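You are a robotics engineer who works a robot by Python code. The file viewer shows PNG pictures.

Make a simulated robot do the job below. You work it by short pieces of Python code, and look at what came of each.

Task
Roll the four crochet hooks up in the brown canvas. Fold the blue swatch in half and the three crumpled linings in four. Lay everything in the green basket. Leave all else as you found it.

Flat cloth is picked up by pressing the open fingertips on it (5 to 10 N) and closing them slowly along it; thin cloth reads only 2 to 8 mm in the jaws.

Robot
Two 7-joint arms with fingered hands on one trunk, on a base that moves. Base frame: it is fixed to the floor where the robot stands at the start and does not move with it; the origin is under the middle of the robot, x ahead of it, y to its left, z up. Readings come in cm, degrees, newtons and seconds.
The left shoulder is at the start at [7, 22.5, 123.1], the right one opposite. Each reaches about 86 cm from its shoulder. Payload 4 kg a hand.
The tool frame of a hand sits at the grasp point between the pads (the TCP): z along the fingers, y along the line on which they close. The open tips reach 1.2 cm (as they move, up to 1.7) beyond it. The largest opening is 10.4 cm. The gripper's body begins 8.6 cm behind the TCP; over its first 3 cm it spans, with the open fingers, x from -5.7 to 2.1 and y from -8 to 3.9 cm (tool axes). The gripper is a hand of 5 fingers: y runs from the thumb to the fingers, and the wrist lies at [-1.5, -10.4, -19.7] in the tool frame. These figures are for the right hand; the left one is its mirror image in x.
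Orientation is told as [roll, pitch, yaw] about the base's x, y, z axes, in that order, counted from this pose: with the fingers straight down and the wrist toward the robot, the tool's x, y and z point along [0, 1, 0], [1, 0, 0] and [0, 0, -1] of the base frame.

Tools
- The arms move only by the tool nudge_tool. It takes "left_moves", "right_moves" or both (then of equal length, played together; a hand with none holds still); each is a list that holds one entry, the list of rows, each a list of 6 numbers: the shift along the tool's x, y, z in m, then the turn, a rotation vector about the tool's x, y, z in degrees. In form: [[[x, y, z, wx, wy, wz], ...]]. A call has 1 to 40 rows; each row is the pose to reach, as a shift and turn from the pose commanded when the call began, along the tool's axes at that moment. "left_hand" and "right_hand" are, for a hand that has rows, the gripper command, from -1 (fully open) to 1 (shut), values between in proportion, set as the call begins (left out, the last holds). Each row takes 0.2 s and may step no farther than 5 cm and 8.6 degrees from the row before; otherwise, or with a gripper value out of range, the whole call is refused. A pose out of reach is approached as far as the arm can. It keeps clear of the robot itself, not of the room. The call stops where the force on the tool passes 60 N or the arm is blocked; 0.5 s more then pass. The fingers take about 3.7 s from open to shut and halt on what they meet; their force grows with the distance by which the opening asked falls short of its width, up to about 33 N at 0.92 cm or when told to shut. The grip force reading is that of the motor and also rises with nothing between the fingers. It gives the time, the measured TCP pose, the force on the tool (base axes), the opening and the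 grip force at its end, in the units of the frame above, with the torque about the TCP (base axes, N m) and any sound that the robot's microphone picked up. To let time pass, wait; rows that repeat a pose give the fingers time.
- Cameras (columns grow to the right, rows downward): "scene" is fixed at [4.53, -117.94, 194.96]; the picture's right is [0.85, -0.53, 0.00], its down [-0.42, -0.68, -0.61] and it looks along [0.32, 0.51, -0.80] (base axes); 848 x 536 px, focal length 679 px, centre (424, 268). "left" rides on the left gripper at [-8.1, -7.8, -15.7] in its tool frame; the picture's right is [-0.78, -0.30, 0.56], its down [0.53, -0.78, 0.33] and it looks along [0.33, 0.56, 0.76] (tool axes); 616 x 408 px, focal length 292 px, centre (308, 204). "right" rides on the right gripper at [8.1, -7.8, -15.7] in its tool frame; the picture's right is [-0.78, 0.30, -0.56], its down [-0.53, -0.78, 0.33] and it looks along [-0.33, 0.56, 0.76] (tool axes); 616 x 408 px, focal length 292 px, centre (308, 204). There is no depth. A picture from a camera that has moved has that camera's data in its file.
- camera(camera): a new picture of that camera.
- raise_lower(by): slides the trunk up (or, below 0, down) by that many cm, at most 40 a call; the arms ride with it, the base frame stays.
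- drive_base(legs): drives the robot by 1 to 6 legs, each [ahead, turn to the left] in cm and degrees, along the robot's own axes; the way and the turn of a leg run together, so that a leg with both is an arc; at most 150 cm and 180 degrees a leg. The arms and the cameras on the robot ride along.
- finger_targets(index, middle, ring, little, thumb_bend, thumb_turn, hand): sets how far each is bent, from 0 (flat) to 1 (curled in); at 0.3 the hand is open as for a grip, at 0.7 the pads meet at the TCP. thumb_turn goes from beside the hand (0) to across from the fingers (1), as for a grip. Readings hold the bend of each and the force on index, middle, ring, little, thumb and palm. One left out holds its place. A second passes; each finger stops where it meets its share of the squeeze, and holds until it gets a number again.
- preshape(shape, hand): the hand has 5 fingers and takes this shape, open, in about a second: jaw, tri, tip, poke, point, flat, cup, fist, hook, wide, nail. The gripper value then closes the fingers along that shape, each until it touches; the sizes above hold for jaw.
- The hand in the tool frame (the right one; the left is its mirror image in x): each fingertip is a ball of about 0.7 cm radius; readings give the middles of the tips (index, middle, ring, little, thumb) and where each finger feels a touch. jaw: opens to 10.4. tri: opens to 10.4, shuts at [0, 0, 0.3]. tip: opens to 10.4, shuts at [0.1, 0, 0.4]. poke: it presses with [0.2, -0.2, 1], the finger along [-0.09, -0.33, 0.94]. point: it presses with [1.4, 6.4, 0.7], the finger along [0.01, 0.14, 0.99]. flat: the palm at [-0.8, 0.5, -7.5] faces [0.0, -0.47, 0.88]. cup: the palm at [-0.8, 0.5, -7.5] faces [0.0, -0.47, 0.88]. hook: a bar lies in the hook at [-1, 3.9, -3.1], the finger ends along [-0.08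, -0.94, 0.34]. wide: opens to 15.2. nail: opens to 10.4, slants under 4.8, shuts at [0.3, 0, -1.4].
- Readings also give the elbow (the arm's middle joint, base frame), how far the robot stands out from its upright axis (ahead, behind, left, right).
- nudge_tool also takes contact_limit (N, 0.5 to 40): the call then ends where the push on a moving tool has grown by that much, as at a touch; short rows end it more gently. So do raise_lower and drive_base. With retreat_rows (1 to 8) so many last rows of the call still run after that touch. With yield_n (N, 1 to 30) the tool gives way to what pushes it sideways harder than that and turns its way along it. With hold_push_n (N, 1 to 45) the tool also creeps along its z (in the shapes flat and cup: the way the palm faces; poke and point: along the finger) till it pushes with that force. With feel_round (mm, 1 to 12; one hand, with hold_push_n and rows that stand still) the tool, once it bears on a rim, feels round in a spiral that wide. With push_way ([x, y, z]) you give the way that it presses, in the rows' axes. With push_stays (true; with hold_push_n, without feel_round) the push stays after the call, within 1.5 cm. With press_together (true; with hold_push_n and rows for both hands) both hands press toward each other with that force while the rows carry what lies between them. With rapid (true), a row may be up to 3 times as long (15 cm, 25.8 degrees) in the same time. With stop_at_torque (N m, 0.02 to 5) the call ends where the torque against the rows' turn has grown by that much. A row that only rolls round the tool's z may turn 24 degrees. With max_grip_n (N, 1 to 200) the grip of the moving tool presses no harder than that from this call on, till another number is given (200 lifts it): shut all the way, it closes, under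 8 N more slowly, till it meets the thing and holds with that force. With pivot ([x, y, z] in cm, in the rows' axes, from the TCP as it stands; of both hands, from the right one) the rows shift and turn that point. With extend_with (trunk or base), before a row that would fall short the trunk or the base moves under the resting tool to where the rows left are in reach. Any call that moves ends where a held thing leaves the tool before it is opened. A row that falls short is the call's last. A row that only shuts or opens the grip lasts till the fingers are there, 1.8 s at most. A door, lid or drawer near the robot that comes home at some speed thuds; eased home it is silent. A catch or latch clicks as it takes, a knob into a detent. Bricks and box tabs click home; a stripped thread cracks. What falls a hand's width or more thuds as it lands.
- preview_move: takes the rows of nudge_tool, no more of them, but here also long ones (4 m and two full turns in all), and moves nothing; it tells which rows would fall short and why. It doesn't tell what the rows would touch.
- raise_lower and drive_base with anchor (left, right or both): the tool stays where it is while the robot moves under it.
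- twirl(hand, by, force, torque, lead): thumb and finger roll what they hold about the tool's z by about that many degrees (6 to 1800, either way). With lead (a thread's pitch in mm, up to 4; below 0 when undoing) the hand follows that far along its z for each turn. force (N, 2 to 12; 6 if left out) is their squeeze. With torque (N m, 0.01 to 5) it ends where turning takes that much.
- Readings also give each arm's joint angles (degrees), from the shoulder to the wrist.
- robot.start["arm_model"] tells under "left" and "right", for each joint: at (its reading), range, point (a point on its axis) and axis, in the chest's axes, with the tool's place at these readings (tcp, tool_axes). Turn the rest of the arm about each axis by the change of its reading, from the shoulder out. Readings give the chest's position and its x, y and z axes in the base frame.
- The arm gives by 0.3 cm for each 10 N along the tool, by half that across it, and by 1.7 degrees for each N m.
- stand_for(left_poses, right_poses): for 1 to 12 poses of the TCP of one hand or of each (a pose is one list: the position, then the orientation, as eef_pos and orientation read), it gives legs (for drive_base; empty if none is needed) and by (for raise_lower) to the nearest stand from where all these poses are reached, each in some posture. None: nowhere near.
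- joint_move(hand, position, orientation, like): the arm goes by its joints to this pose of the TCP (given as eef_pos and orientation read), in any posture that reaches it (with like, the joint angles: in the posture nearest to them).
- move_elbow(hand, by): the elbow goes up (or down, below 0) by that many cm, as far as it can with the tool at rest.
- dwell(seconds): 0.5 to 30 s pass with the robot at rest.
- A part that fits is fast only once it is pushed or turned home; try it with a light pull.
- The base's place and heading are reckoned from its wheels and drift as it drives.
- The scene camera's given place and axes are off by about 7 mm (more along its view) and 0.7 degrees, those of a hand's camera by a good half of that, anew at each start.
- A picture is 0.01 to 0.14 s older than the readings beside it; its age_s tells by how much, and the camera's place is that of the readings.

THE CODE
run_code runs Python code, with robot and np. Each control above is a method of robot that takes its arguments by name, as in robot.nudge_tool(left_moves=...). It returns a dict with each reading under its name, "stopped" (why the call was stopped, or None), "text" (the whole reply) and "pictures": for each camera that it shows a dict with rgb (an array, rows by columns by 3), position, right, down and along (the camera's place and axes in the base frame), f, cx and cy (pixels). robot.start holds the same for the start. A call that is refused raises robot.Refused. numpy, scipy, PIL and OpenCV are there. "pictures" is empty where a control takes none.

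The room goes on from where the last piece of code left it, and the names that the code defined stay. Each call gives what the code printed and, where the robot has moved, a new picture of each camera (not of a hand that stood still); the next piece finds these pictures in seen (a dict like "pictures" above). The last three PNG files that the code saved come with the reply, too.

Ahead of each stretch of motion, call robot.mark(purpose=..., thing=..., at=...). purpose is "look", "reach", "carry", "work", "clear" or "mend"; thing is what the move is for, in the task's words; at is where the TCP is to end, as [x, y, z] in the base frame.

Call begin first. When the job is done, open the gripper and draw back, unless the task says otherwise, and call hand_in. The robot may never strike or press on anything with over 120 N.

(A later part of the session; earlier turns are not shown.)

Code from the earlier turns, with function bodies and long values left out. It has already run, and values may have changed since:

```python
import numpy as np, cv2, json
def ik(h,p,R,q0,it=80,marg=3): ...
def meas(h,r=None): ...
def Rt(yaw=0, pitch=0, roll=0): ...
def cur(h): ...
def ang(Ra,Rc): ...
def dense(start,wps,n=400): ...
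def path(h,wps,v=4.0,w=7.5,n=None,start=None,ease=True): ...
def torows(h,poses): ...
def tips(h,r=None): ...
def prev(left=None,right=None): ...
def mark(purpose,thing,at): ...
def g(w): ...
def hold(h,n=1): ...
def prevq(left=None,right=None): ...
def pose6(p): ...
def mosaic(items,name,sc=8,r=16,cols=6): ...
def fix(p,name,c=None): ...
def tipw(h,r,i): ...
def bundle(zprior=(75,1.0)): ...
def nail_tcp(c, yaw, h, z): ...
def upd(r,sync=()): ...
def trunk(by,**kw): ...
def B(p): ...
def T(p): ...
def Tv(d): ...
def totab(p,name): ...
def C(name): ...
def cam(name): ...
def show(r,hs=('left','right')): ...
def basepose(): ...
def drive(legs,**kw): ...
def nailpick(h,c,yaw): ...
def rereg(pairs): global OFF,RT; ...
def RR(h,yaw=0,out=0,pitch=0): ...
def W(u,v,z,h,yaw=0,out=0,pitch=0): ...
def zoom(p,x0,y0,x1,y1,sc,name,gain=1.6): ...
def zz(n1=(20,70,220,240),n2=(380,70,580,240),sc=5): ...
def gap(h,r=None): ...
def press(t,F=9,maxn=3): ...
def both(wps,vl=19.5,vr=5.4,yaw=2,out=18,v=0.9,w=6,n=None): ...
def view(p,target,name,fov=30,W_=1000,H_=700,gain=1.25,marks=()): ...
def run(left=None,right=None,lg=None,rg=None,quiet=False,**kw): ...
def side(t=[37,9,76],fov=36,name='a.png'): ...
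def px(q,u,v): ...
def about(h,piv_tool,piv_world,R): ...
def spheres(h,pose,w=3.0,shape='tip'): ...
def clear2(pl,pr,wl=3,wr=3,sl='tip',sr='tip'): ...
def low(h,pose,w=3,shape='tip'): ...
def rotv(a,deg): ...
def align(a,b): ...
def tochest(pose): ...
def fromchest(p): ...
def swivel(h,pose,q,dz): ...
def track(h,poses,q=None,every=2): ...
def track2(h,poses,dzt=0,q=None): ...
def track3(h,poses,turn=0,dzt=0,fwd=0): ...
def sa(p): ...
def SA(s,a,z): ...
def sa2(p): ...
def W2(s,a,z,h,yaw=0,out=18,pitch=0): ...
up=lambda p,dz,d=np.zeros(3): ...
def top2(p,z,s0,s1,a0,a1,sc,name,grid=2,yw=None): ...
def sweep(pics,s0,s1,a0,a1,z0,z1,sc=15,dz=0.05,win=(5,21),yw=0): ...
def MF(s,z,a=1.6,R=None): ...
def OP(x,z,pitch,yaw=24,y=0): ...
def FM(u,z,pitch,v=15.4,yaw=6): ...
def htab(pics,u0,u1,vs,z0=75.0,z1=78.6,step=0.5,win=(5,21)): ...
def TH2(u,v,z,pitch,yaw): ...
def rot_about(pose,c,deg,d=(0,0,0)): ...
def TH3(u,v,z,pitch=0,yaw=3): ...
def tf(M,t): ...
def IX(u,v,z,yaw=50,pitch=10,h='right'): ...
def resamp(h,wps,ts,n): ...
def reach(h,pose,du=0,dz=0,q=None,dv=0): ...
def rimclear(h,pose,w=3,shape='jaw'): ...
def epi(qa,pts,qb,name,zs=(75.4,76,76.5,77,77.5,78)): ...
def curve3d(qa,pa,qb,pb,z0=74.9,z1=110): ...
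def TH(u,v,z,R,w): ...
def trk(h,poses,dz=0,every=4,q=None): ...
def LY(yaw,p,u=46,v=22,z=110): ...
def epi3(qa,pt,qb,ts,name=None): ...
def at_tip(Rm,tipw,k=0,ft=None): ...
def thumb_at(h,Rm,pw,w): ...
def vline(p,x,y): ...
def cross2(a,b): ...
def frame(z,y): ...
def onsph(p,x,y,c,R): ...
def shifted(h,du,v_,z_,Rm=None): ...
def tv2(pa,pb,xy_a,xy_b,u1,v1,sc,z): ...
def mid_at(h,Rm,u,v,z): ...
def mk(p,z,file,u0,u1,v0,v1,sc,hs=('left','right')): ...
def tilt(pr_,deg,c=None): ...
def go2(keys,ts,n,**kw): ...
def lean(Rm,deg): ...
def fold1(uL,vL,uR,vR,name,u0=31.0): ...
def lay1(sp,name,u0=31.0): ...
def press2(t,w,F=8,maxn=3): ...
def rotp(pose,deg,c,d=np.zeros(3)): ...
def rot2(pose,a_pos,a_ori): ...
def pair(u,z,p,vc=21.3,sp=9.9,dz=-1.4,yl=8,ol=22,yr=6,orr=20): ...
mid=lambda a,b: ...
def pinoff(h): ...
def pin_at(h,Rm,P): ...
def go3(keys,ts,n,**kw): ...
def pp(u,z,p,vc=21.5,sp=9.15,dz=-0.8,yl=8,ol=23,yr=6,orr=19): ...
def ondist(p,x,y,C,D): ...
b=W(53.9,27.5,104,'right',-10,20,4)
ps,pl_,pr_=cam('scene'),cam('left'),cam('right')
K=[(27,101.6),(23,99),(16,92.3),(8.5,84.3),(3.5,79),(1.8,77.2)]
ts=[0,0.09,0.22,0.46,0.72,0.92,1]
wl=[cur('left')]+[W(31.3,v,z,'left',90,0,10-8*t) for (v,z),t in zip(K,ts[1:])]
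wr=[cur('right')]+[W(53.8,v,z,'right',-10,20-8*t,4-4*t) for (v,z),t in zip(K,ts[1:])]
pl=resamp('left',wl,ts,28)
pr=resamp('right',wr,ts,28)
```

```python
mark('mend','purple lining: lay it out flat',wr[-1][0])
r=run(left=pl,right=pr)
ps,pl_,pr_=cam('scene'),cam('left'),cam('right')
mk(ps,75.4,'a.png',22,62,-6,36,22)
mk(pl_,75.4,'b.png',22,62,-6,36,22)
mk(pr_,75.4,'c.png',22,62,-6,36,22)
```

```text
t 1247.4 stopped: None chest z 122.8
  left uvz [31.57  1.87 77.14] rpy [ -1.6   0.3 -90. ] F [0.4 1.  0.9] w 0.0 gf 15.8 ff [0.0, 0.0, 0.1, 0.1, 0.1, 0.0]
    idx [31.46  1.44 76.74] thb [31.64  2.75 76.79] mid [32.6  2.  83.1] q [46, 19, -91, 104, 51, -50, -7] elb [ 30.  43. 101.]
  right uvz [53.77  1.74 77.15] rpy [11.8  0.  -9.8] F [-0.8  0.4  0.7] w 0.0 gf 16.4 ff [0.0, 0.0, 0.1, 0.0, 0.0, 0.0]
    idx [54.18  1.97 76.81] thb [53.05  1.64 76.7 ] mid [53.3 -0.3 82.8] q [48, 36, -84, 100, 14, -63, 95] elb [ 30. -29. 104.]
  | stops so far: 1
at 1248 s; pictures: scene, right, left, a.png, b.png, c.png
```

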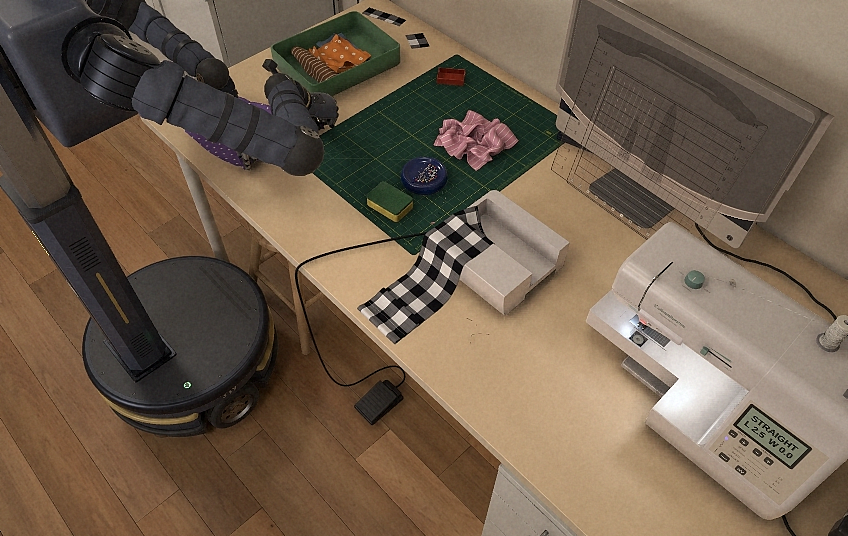

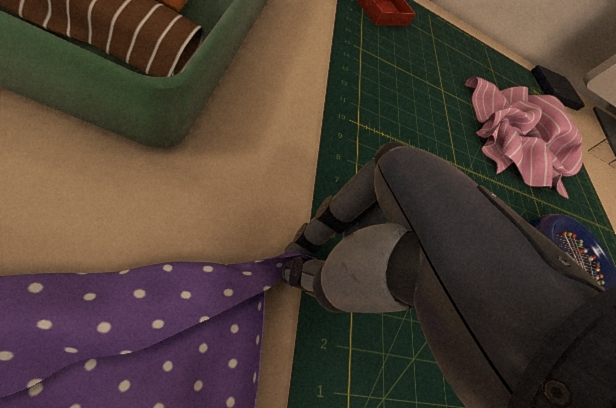

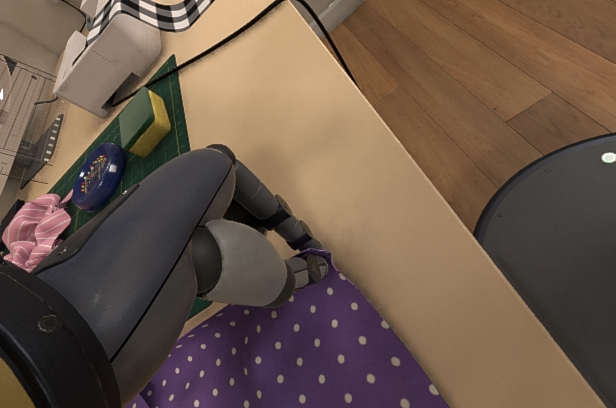

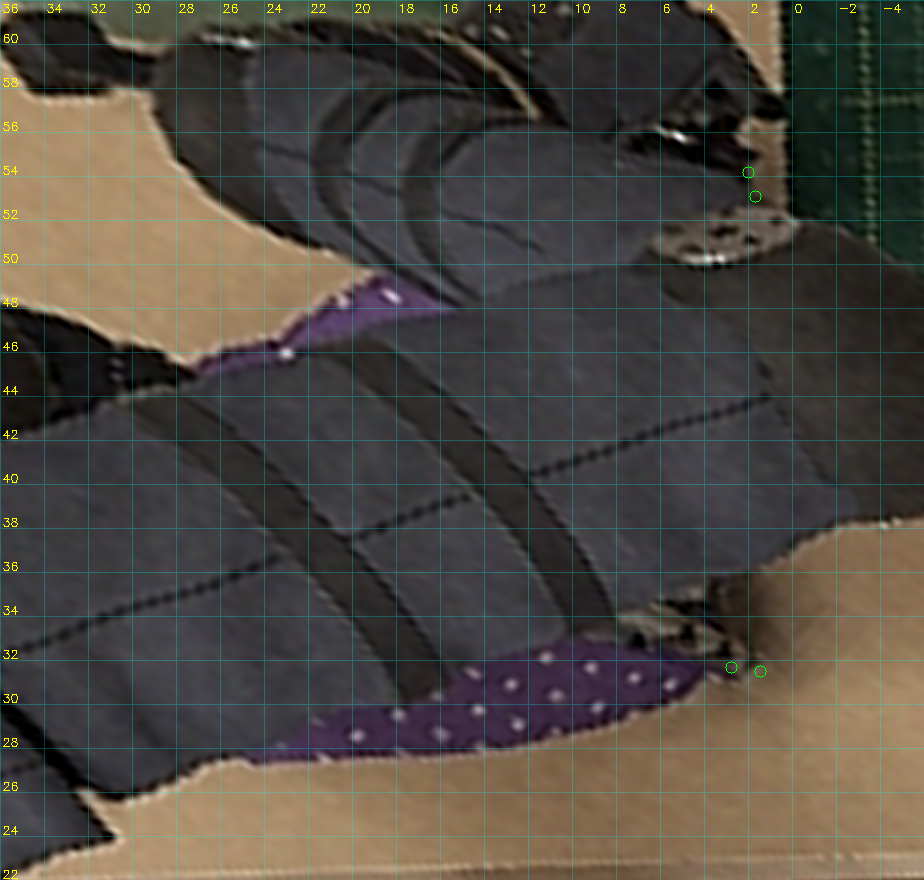

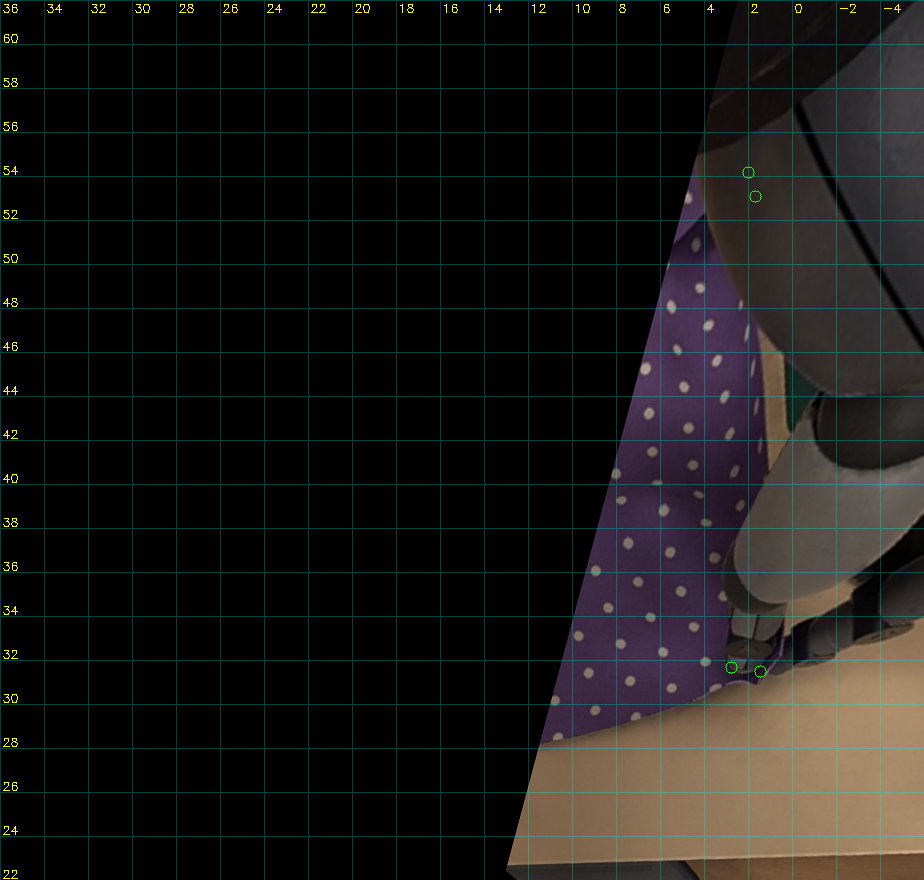

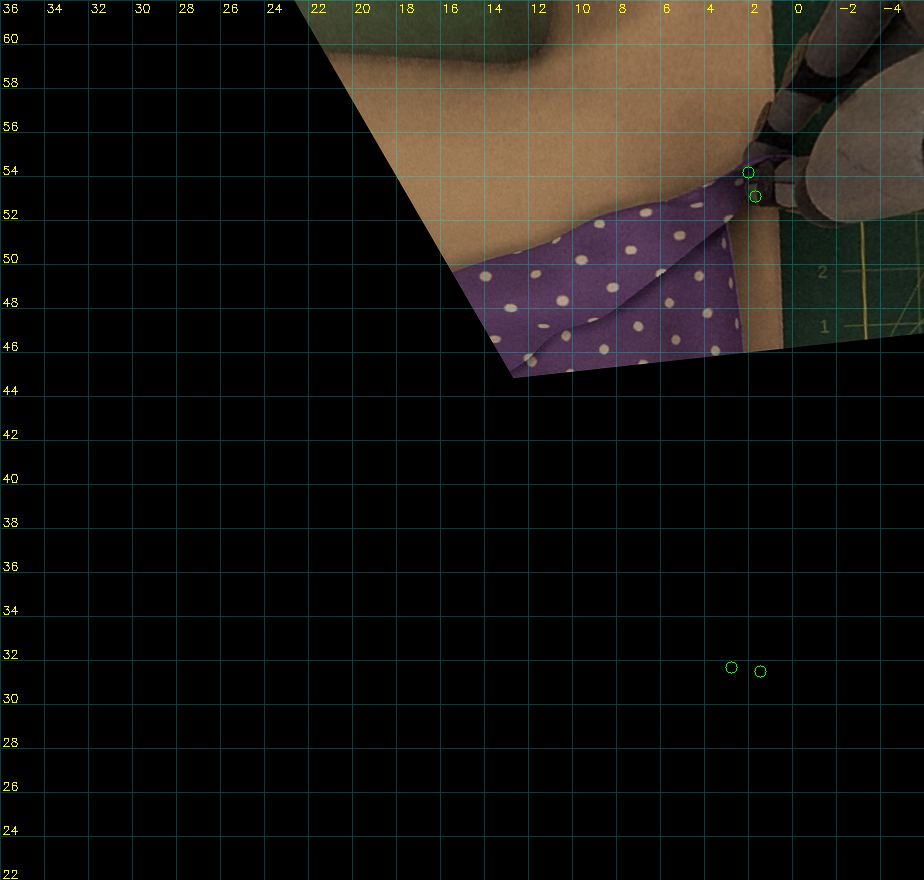

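```python
L=cur('left');HL=W(37,27,87,'left',35,5,0)
pl=hold('left',4)+path('left',[up(L,4),W(33,14,86,'left',68,2,0),HL],n=18)
mark('mend','purple lining: corner of the folded-over flap',HL[0])
r=run(left=pl,lg=g(3.4))
ps,pl_,pr_=cam('scene'),cam('left'),cam('right')
mk(ps,75.4,'a.png',22,62,-6,36,22)
mk(pl_,75.4,'b.png',22,62,-6,36,22)
```

```text
t 1253.4 stopped: None chest z 122.81
  left uvz [36.87 26.98 87.13] rpy [ -4.5  -0.4 -35. ] F [ 0.4 -1.2  0.8] w 3.45 gf 0.0 ff [0.0, 0.0, 0.0, 0.1, 0.1, 0.0]
    idx [38.85 25.55 86.76] thb [34.84 28.42 86.92] mid [37.2 28.1 91.8] q [35, 66, -68, 135, 36, -51, 40] elb [ 16.  63. 111.]
  | stops so far: 1
at 1253 s; pictures: scene, left, a.png, b.png
```

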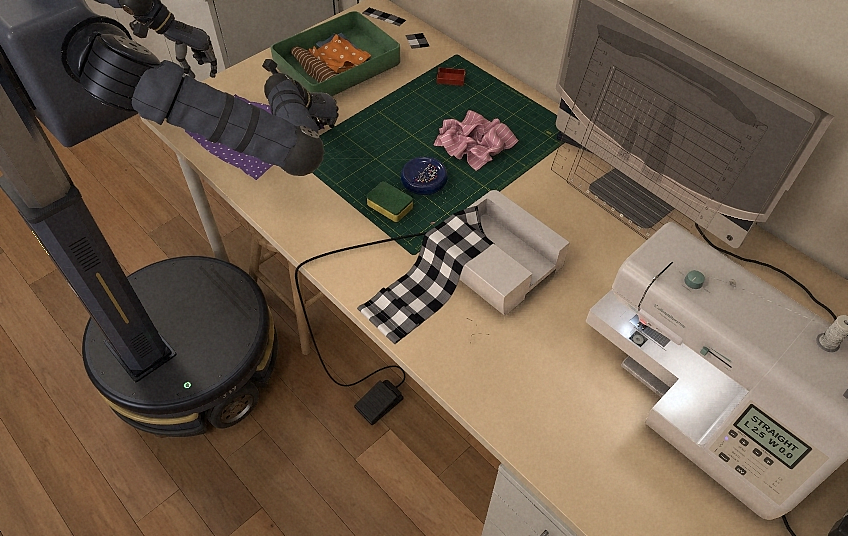

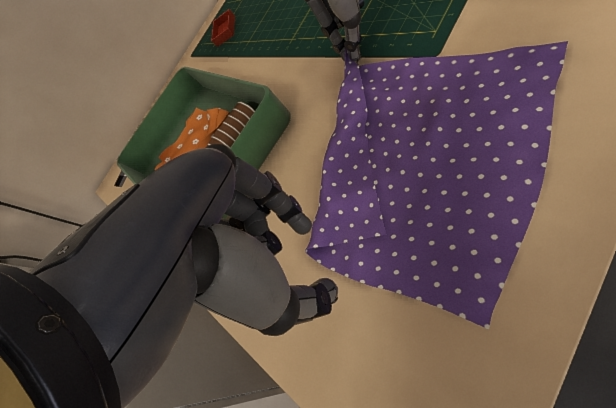

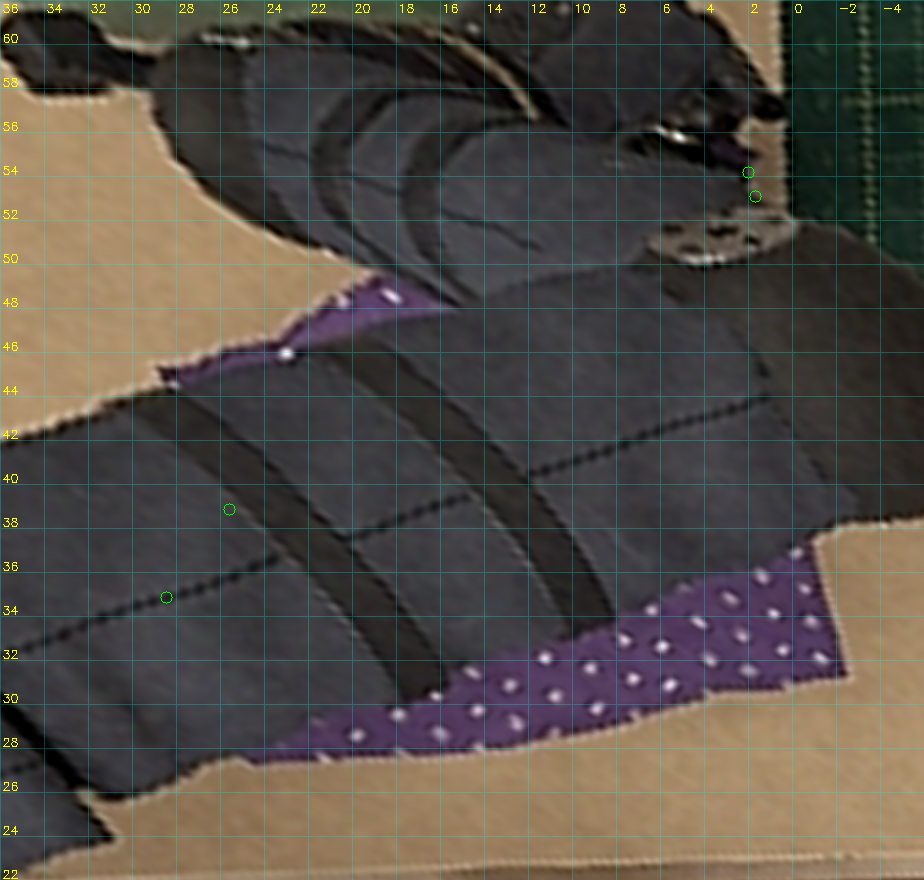

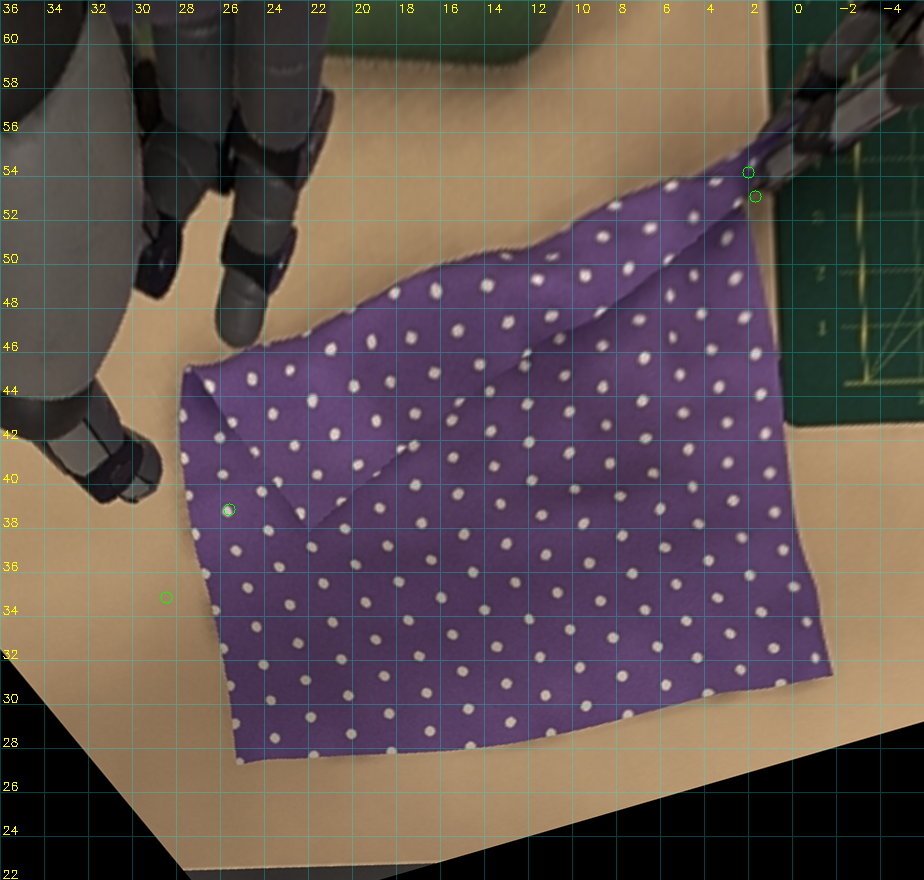

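```python
PL=W(41.3,21.6,76.45,'left',7,0,0)
mark('mend','purple lining: open the flap',PL[0])
run(left=path('left',[up(PL,4,np.array([-0.8,1,0])),up(PL,0.9)],n=9),lg=g(3.0),quiet=True)
press2({'left':PL},{'left':3.0},8)
r=run(left=hold('left',12),lg=1,hold_push_n=7,max_grip_n=7.9)
L=cur('left')
r=run(left=[L]+path('left',[up(L,2.5,np.array([0.8,0.3,0])),W(45.5,23.3,81,'left',5,0,-8)],n=7),lg=1,max_grip_n=14)
print(r['left_fingertips'])
pl_=cam('left');mk(pl_,75.4,'b.png',30,62,-2,36,24)
```

```text
t 1257.4 stopped: None chest z 122.92
  left uvz [41.46 21.59 76.28] rpy [ 0.  -0.6 -6.8] F [-0.3  1.5  9. ] w 3.1 gf 0.1 ff [0.0, 0.0, 0.0, 0.0, 0.0, 0.0]
    idx [43.61 21.44 75.86] thb [39.12 21.95 75.98] mid [41.1 22.6 81. ] q [25, 38, -71, 116, 1, -71, 68] elb [19. 53. 99.]
  | stops so far: 1
t 1261.6 stopped: None chest z 122.91
  left uvz [41.42 21.57 76.32] rpy [ 0.2 -0.5 -6.8] F [-0.6  1.5  7.6] w 0.0 gf 7.7 ff [0.0, 0.0, 0.1, 0.1, 0.0, 0.0]
    idx [41.9  21.42 75.94] thb [40.59 21.69 75.98] mid [41.3 22.4 82.2] q [25, 38, -71, 116, 1, -72, 68] elb [19. 53. 99.]
  | stops so far: 1
t 1263.6 stopped: None chest z 122.91
  left uvz [45.56 23.32 81.02] rpy [ 1.  -8.6 -5.1] F [0.2 1.  0.8] w 0.0 gf 14.0 ff [0.1, 0.0, 0.0, 0.0, 0.0, 0.0]
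    idx [46.04 22.95 80.71] thb [44.78 23.41 80.57] mid [44.6 24.2 86.8] q [27, 40, -67, 120, -2, -72, 68] elb [ 19.  54. 100.]
  | stops so far: 1
[[-0.33, 0.46, 0.38], [0.87, -0.18, -5.87], [2.51, -0.41, -6.54], [3.74, -0.58, -6.98], [0.02, -0.85, 0.33]]
at 1264 s; pictures: scene, left, b.png
```

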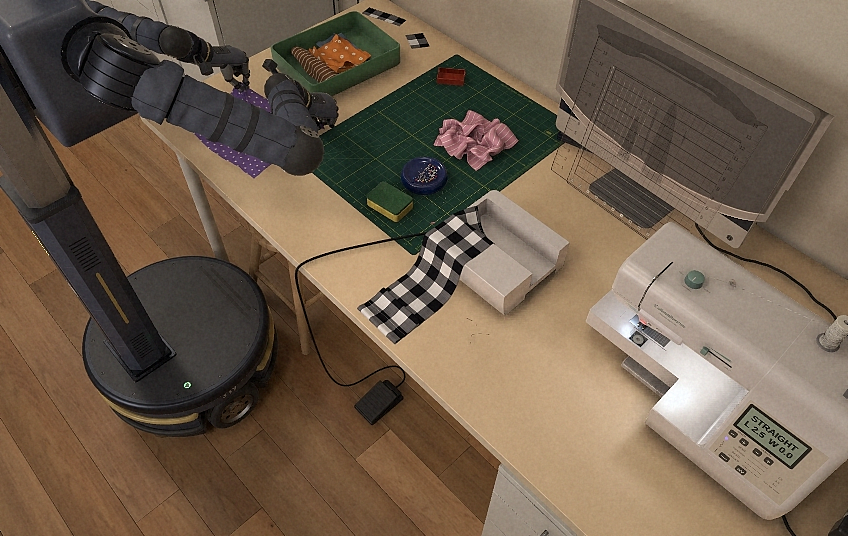

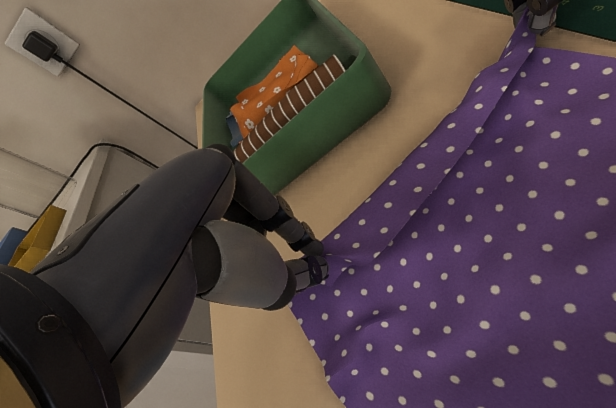

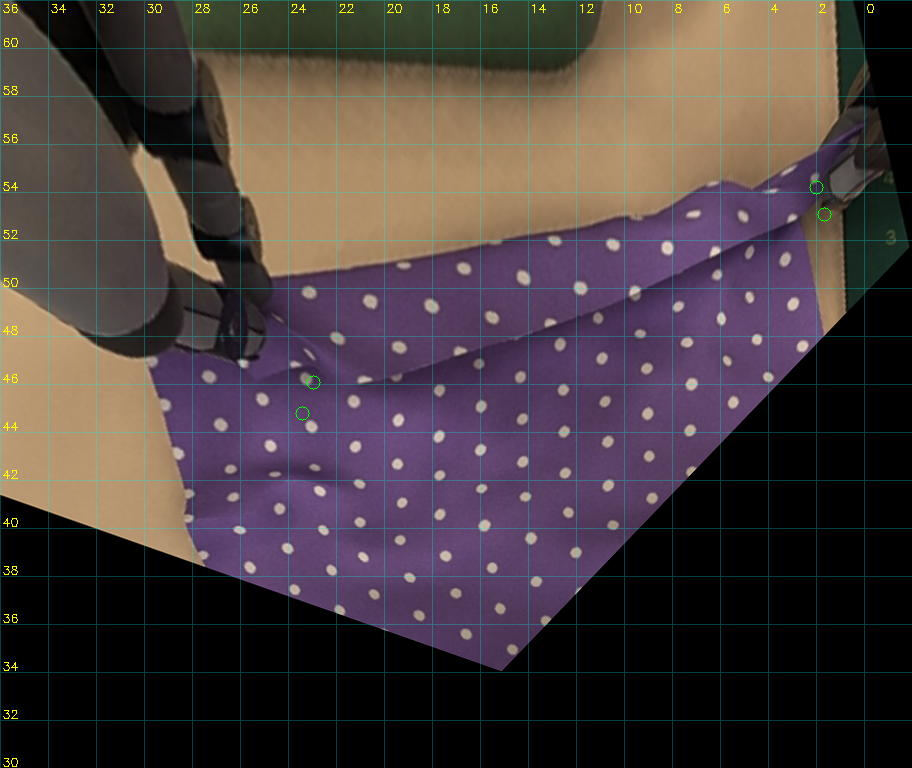

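```python
wl=[W(50,25.3,80.6,'left',4,0,-16),W(53.2,26.6,77.8,'left',4,0,-24)]
wr=[W(55.3,2.6,77.6,'right',-10,12,-8),W(56.2,3.0,77.3,'right',-10,12,-14)]
pl=path('left',wl,n=9);pr=path('right',wr,n=9)
print(rimclear('left',pl[-1],3.4,'tip'),rimclear('right',pr[-1],3.4,'tip'),low('left',pl[-1],3.4),low('right',pr[-1],3.4))
r=run(left=pl,right=pr,quiet=True)
L=cur('left');Rr=cur('right')
HL=W(36,23,86,'left',55,0,0);HR=W(52,8,85,'right',40,6,0)
pl=hold('left',4)+path('left',[up(L,4.5,np.array([0.8,0.8,0])),W(46,26,85.5,'left',25,0,-10),HL],n=16);pr=hold('right',4)+path('right',[up(Rr,4.5,np.array([0.8,-0.8,0])),HR],n=16)
print(min(clear2(a,b,3.4,3.4)[0] for a,b in zip(pl,pr)))
mark('clear','purple lining, laid flat',HL[0])
r=run(left=pl,right=pr,lg=g(3.5),rg=g(3.5))
ps,pl_,pr_=cam('scene'),cam('left'),cam('right')
mk(ps,75.2,'a.png',22,62,-6,36,22)
mk(pl_,75.2,'b.png',22,62,-6,36,22)
mk(pr_,75.2,'c.png',22,62,-6,36,22)
```

```text
3.2 7.1 75.61 75.5
5.9
t 1274.2 stopped: None chest z 122.96
  left uvz [35.97 23.03 85.92] rpy [  0.7  -0.3 -54.7] F [0.8 0.1 0. ] w 3.43 gf 0.0 ff [0.1, 0.0, 0.0, 0.0, 0.0, 0.0]
    idx [37.46 21.03 85.52] thb [34.52 25.15 85.64] mid [36.5 23.9 90.6] q [47, 59, -82, 133, 39, -48, 24] elb [ 20.  61. 111.]
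  right uvz [51.92  7.99 84.95] rpy [ 5.7  0.2 40.1] F [ 0.7 -0.7  1. ] w 3.61 gf 0.1 ff [0.0, 0.0, 0.1, 0.0, 0.0, 0.1]
    idx [53.82  9.59 84.54] thb [49.85  6.35 84.75] mid [52.5  6.7 89.6] q [71, 36, -100, 102, 48, -41, 46] elb [ 35. -29. 114.]
  | stops so far: 1
at 1274 s; pictures: scene, right, left, a.png, b.png, c.png
```

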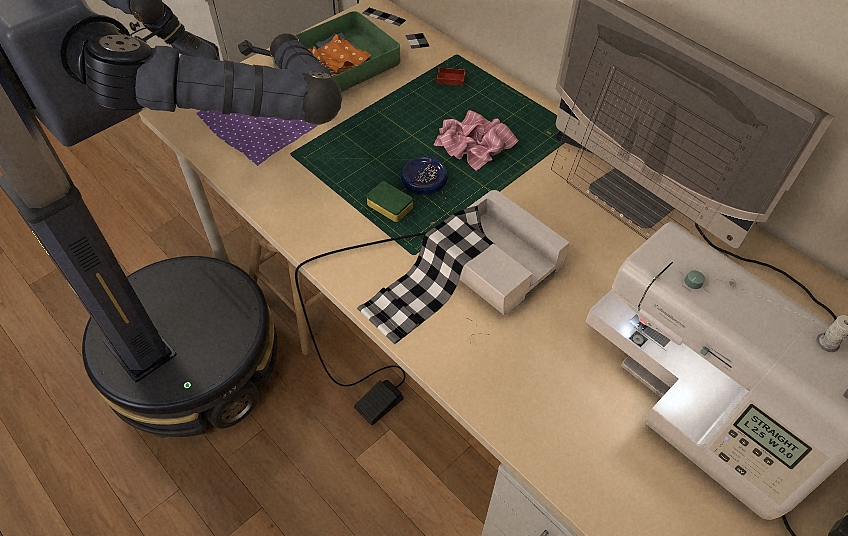

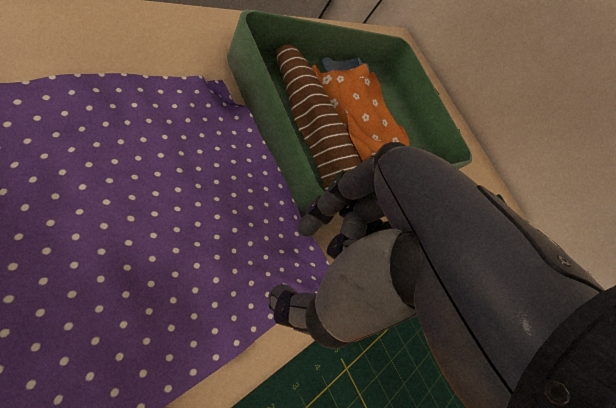

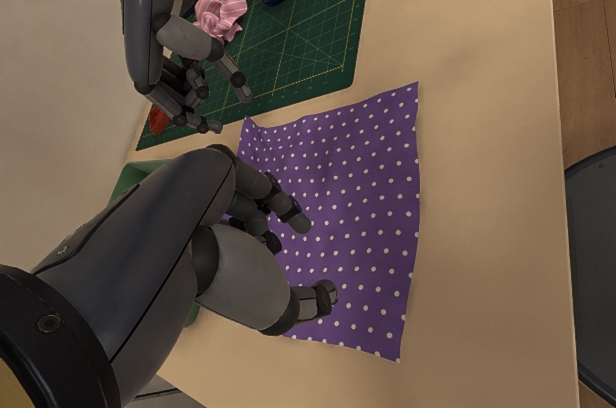

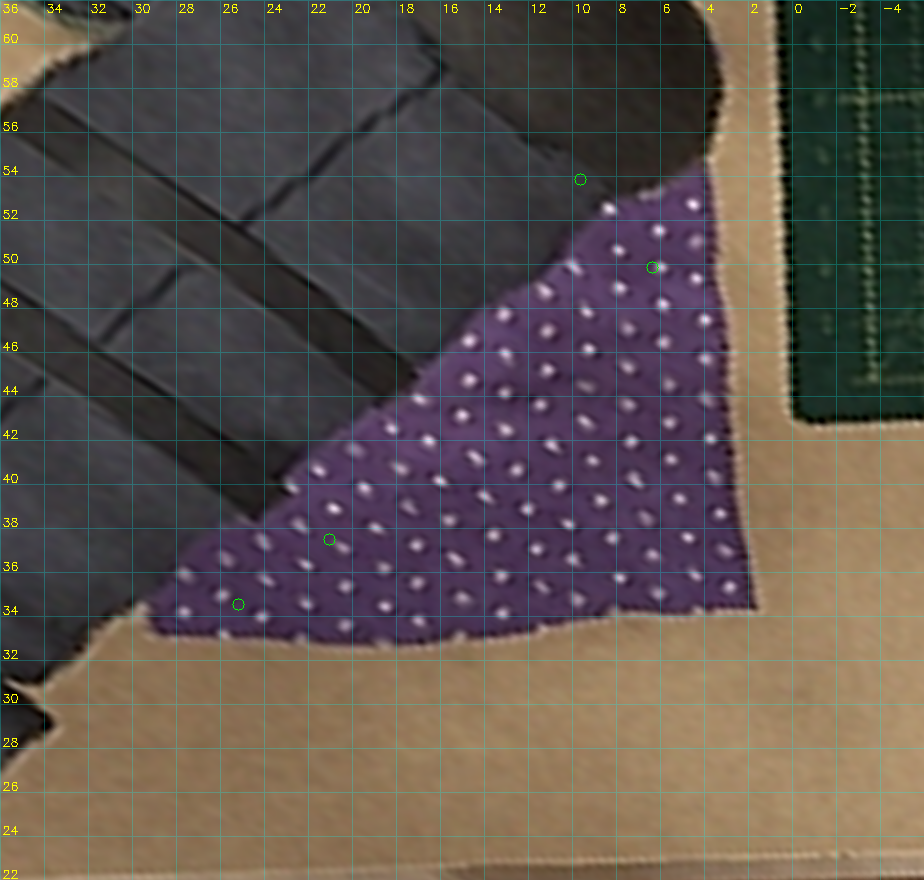

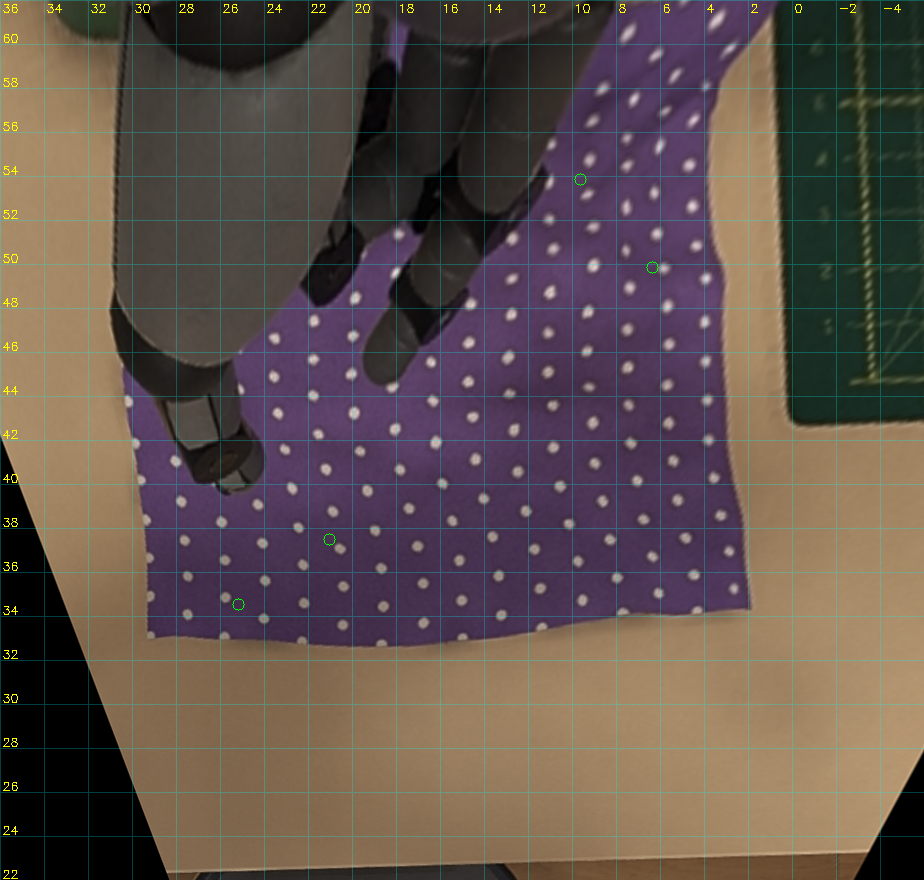

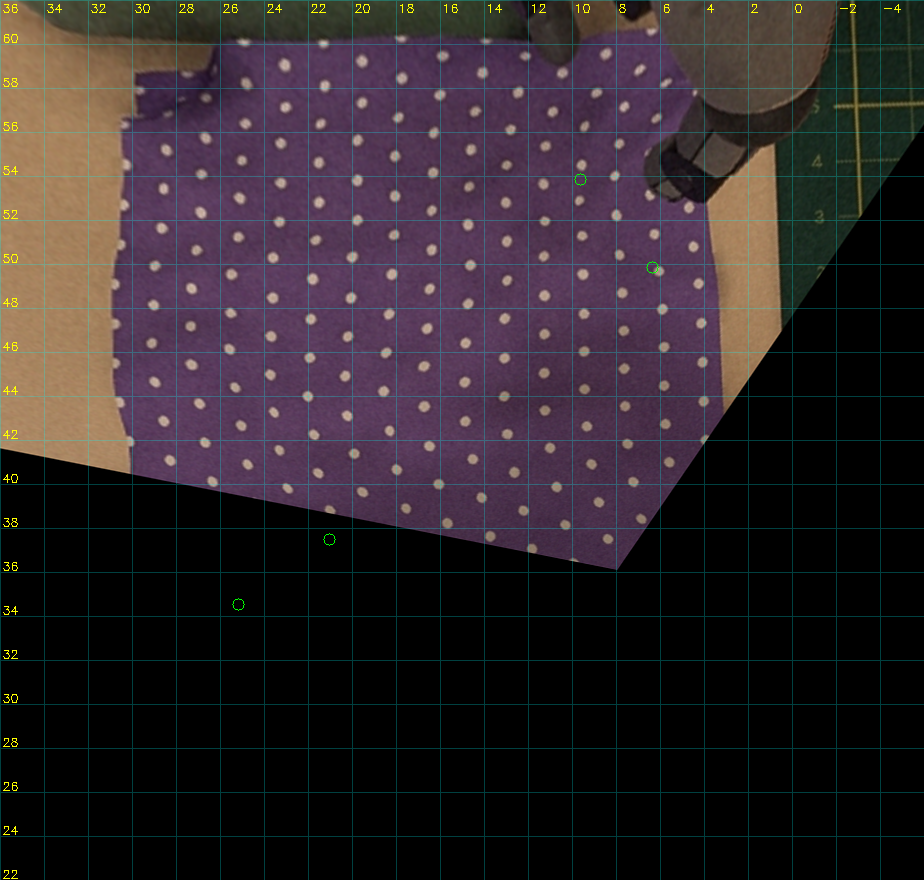

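```python
view(pr_,(58,27,75.5),'c.png',fov=22,W_=1000,H_=700,gain=1.9)
view(pl_,(58,6,75.5),'b.png',fov=22,W_=1000,H_=700,gain=1.6)
for u in (55,56,57):
    print(u,[(p,rimclear('right',W(u,18.5,76.35,'right',90,0,p),3.5,'tip')) for p in (0,-15,-25,-35)])
print(reach('right',W(56.3,18.5,76.35,'right',90,0,-25)),clear2(W(35.8,17,76.35,'left',90,0,0),W(56.3,18.5,76.35,'right',90,0,-25),3.5,3.5))
```

```text
55 [(0, -1.1), (-15, -0.1), (-25, 0.8), (-35, 1.8)]
56 [(0, -0.8), (-15, -1.1), (-25, -0.1), (-35, 0.9)]
57 [(0, -1.1), (-15, -0.9), (-25, -0.5), (-35, 0.1)]
([75, 11, -121, 75, 46, -14, 6], 0.0, [38.0, -27.0, -10.0]) (1.5, [40.0, 15.0, 84.0])
at 1274 s; pictures: c.png, b.png
```

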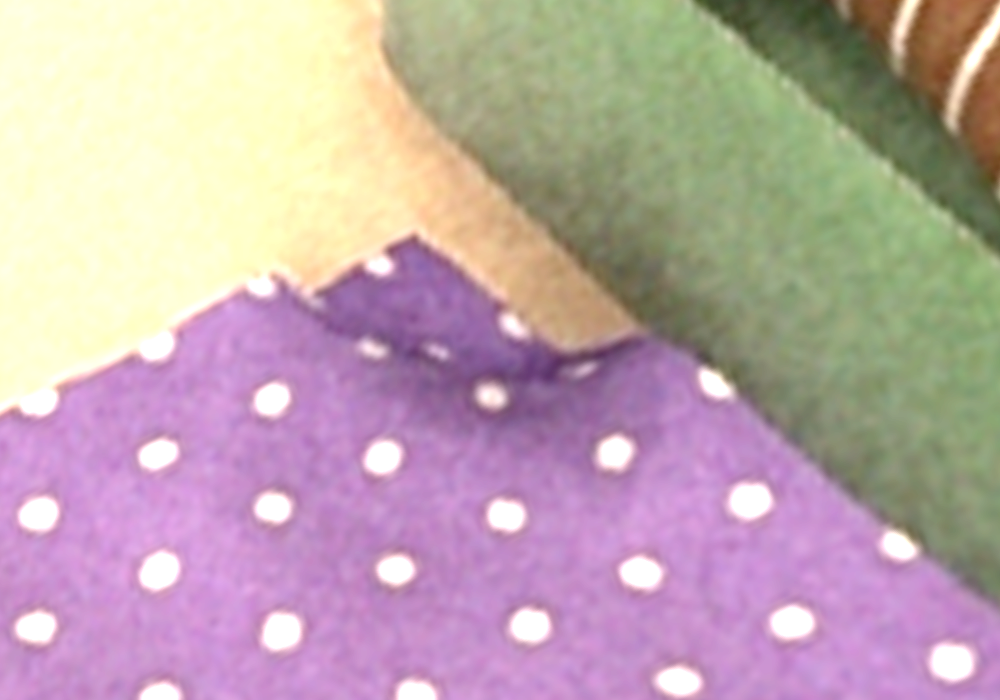

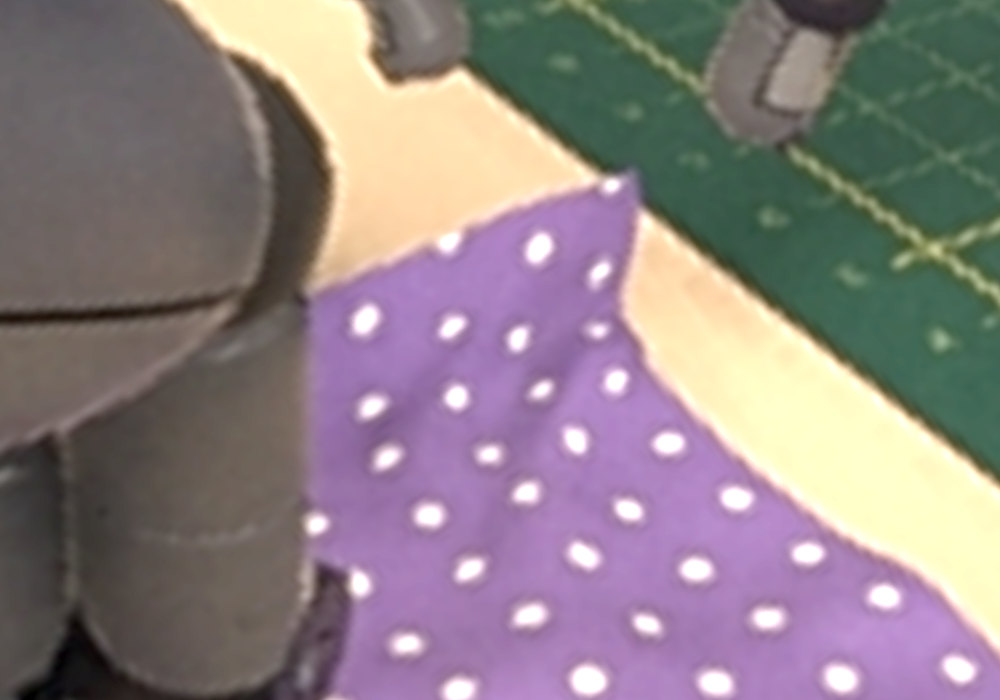

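```python
PL=W(35.7,14.85,76.35,'left',86.5,0,0);HR=W(52.5,14,82,'right',88,0,0)
pl=path('left',[up(PL,4,np.array([0,2,0])),up(PL,0.9)],n=12);pr=path('right',[W(52.8,11,84.5,'right',65,3,0),up(HR,1.5)],n=12)
print(min(clear2(a,b,3.5,3.5)[0] for a,b in zip(pl,pr)),min(rimclear('right',p,3.5,'tip') for p in pr))
```

```text
9.3 5.3
at 1274 s; pictures: none, as the robot has not moved
```

```python
mark('reach','purple lining: middle line for the first fold',PL[0])
run(left=pl,right=pr,lg=g(3.5),rg=g(3.5),quiet=True)
mark('work','purple lining: first fold',(31.2,14.6,76.9))
press2({'left':PL},{'left':3.5},8)
run(left=hold('left',13),lg=1,hold_push_n=7,max_grip_n=7.9)
L=cur('left')
r=run(left=[L]+path('left',[up(L,0.6,np.array([-0.8,-0.05,0])),W(31.2,14.6,76.9,'left',86.5,0,0)],n=7),lg=1,max_grip_n=15)
print(r['left_fingertips'])
ps,pl_,pr_=cam('scene'),cam('left'),cam('right')
mk(ps,75.2,'a.png',22,62,-6,36,22)
mk(pl_,75.2,'b.png',22,62,-6,36,22)
mk(pr_,75.2,'c.png',22,62,-6,36,22)
```

```text
t 1279.1 stopped: None chest z 122.86
  left uvz [35.71 14.68 76.25] rpy [  0.6  -0.3 -86.3] F [-0.9  1.5  8.1] w 3.45 gf 0.0 ff [0.0, 0.0, 0.0, 0.1, 0.2, 0.0]
    idx [35.82 12.35 75.98] thb [35.59 17.25 75.97] mid [36.6 15.1 81. ] q [52, 39, -96, 109, 61, -37, -17] elb [ 27.  53. 106.]
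  | stops so far: 1
t 1283.5 stopped: None chest z 122.86
  left uvz [35.73 14.72 76.3 ] rpy [  0.6   0.1 -86.3] F [-1.4  1.4  6.9] w 0.0 gf 8.2 ff [0.1, 0.1, 0.0, 0.1, 0.0, 0.0]
    idx [35.6  14.07 75.77] thb [35.57 15.55 75.89] mid [36.5 14.9 82.1] q [52, 39, -96, 109, 61, -37, -17] elb [ 28.  53. 106.]
  | stops so far: 1
t 1285.4 stopped: None chest z 122.86
  left uvz [31.19 14.58 76.83] rpy [  0.5   0.1 -86.3] F [ 1.   1.1 -0.3] w 0.0 gf 14.3 ff [0.0, 0.0, 0.0, 0.1, 0.0, 0.0]
    idx [31.19 14.13 76.42] thb [31.1  15.48 76.42] mid [32.  14.8 82.6] q [47, 42, -95, 117, 50, -40, -9] elb [ 26.  54. 105.]
  | stops so far: 1
[[-0.04, 0.45, 0.41], [0.88, -0.16, -5.78], [2.48, -0.37, -6.65], [3.66, -0.51, -7.03], [-0.04, -0.9, 0.41]]
at 1285 s; pictures: scene, right, left, a.png, b.png, c.png
```

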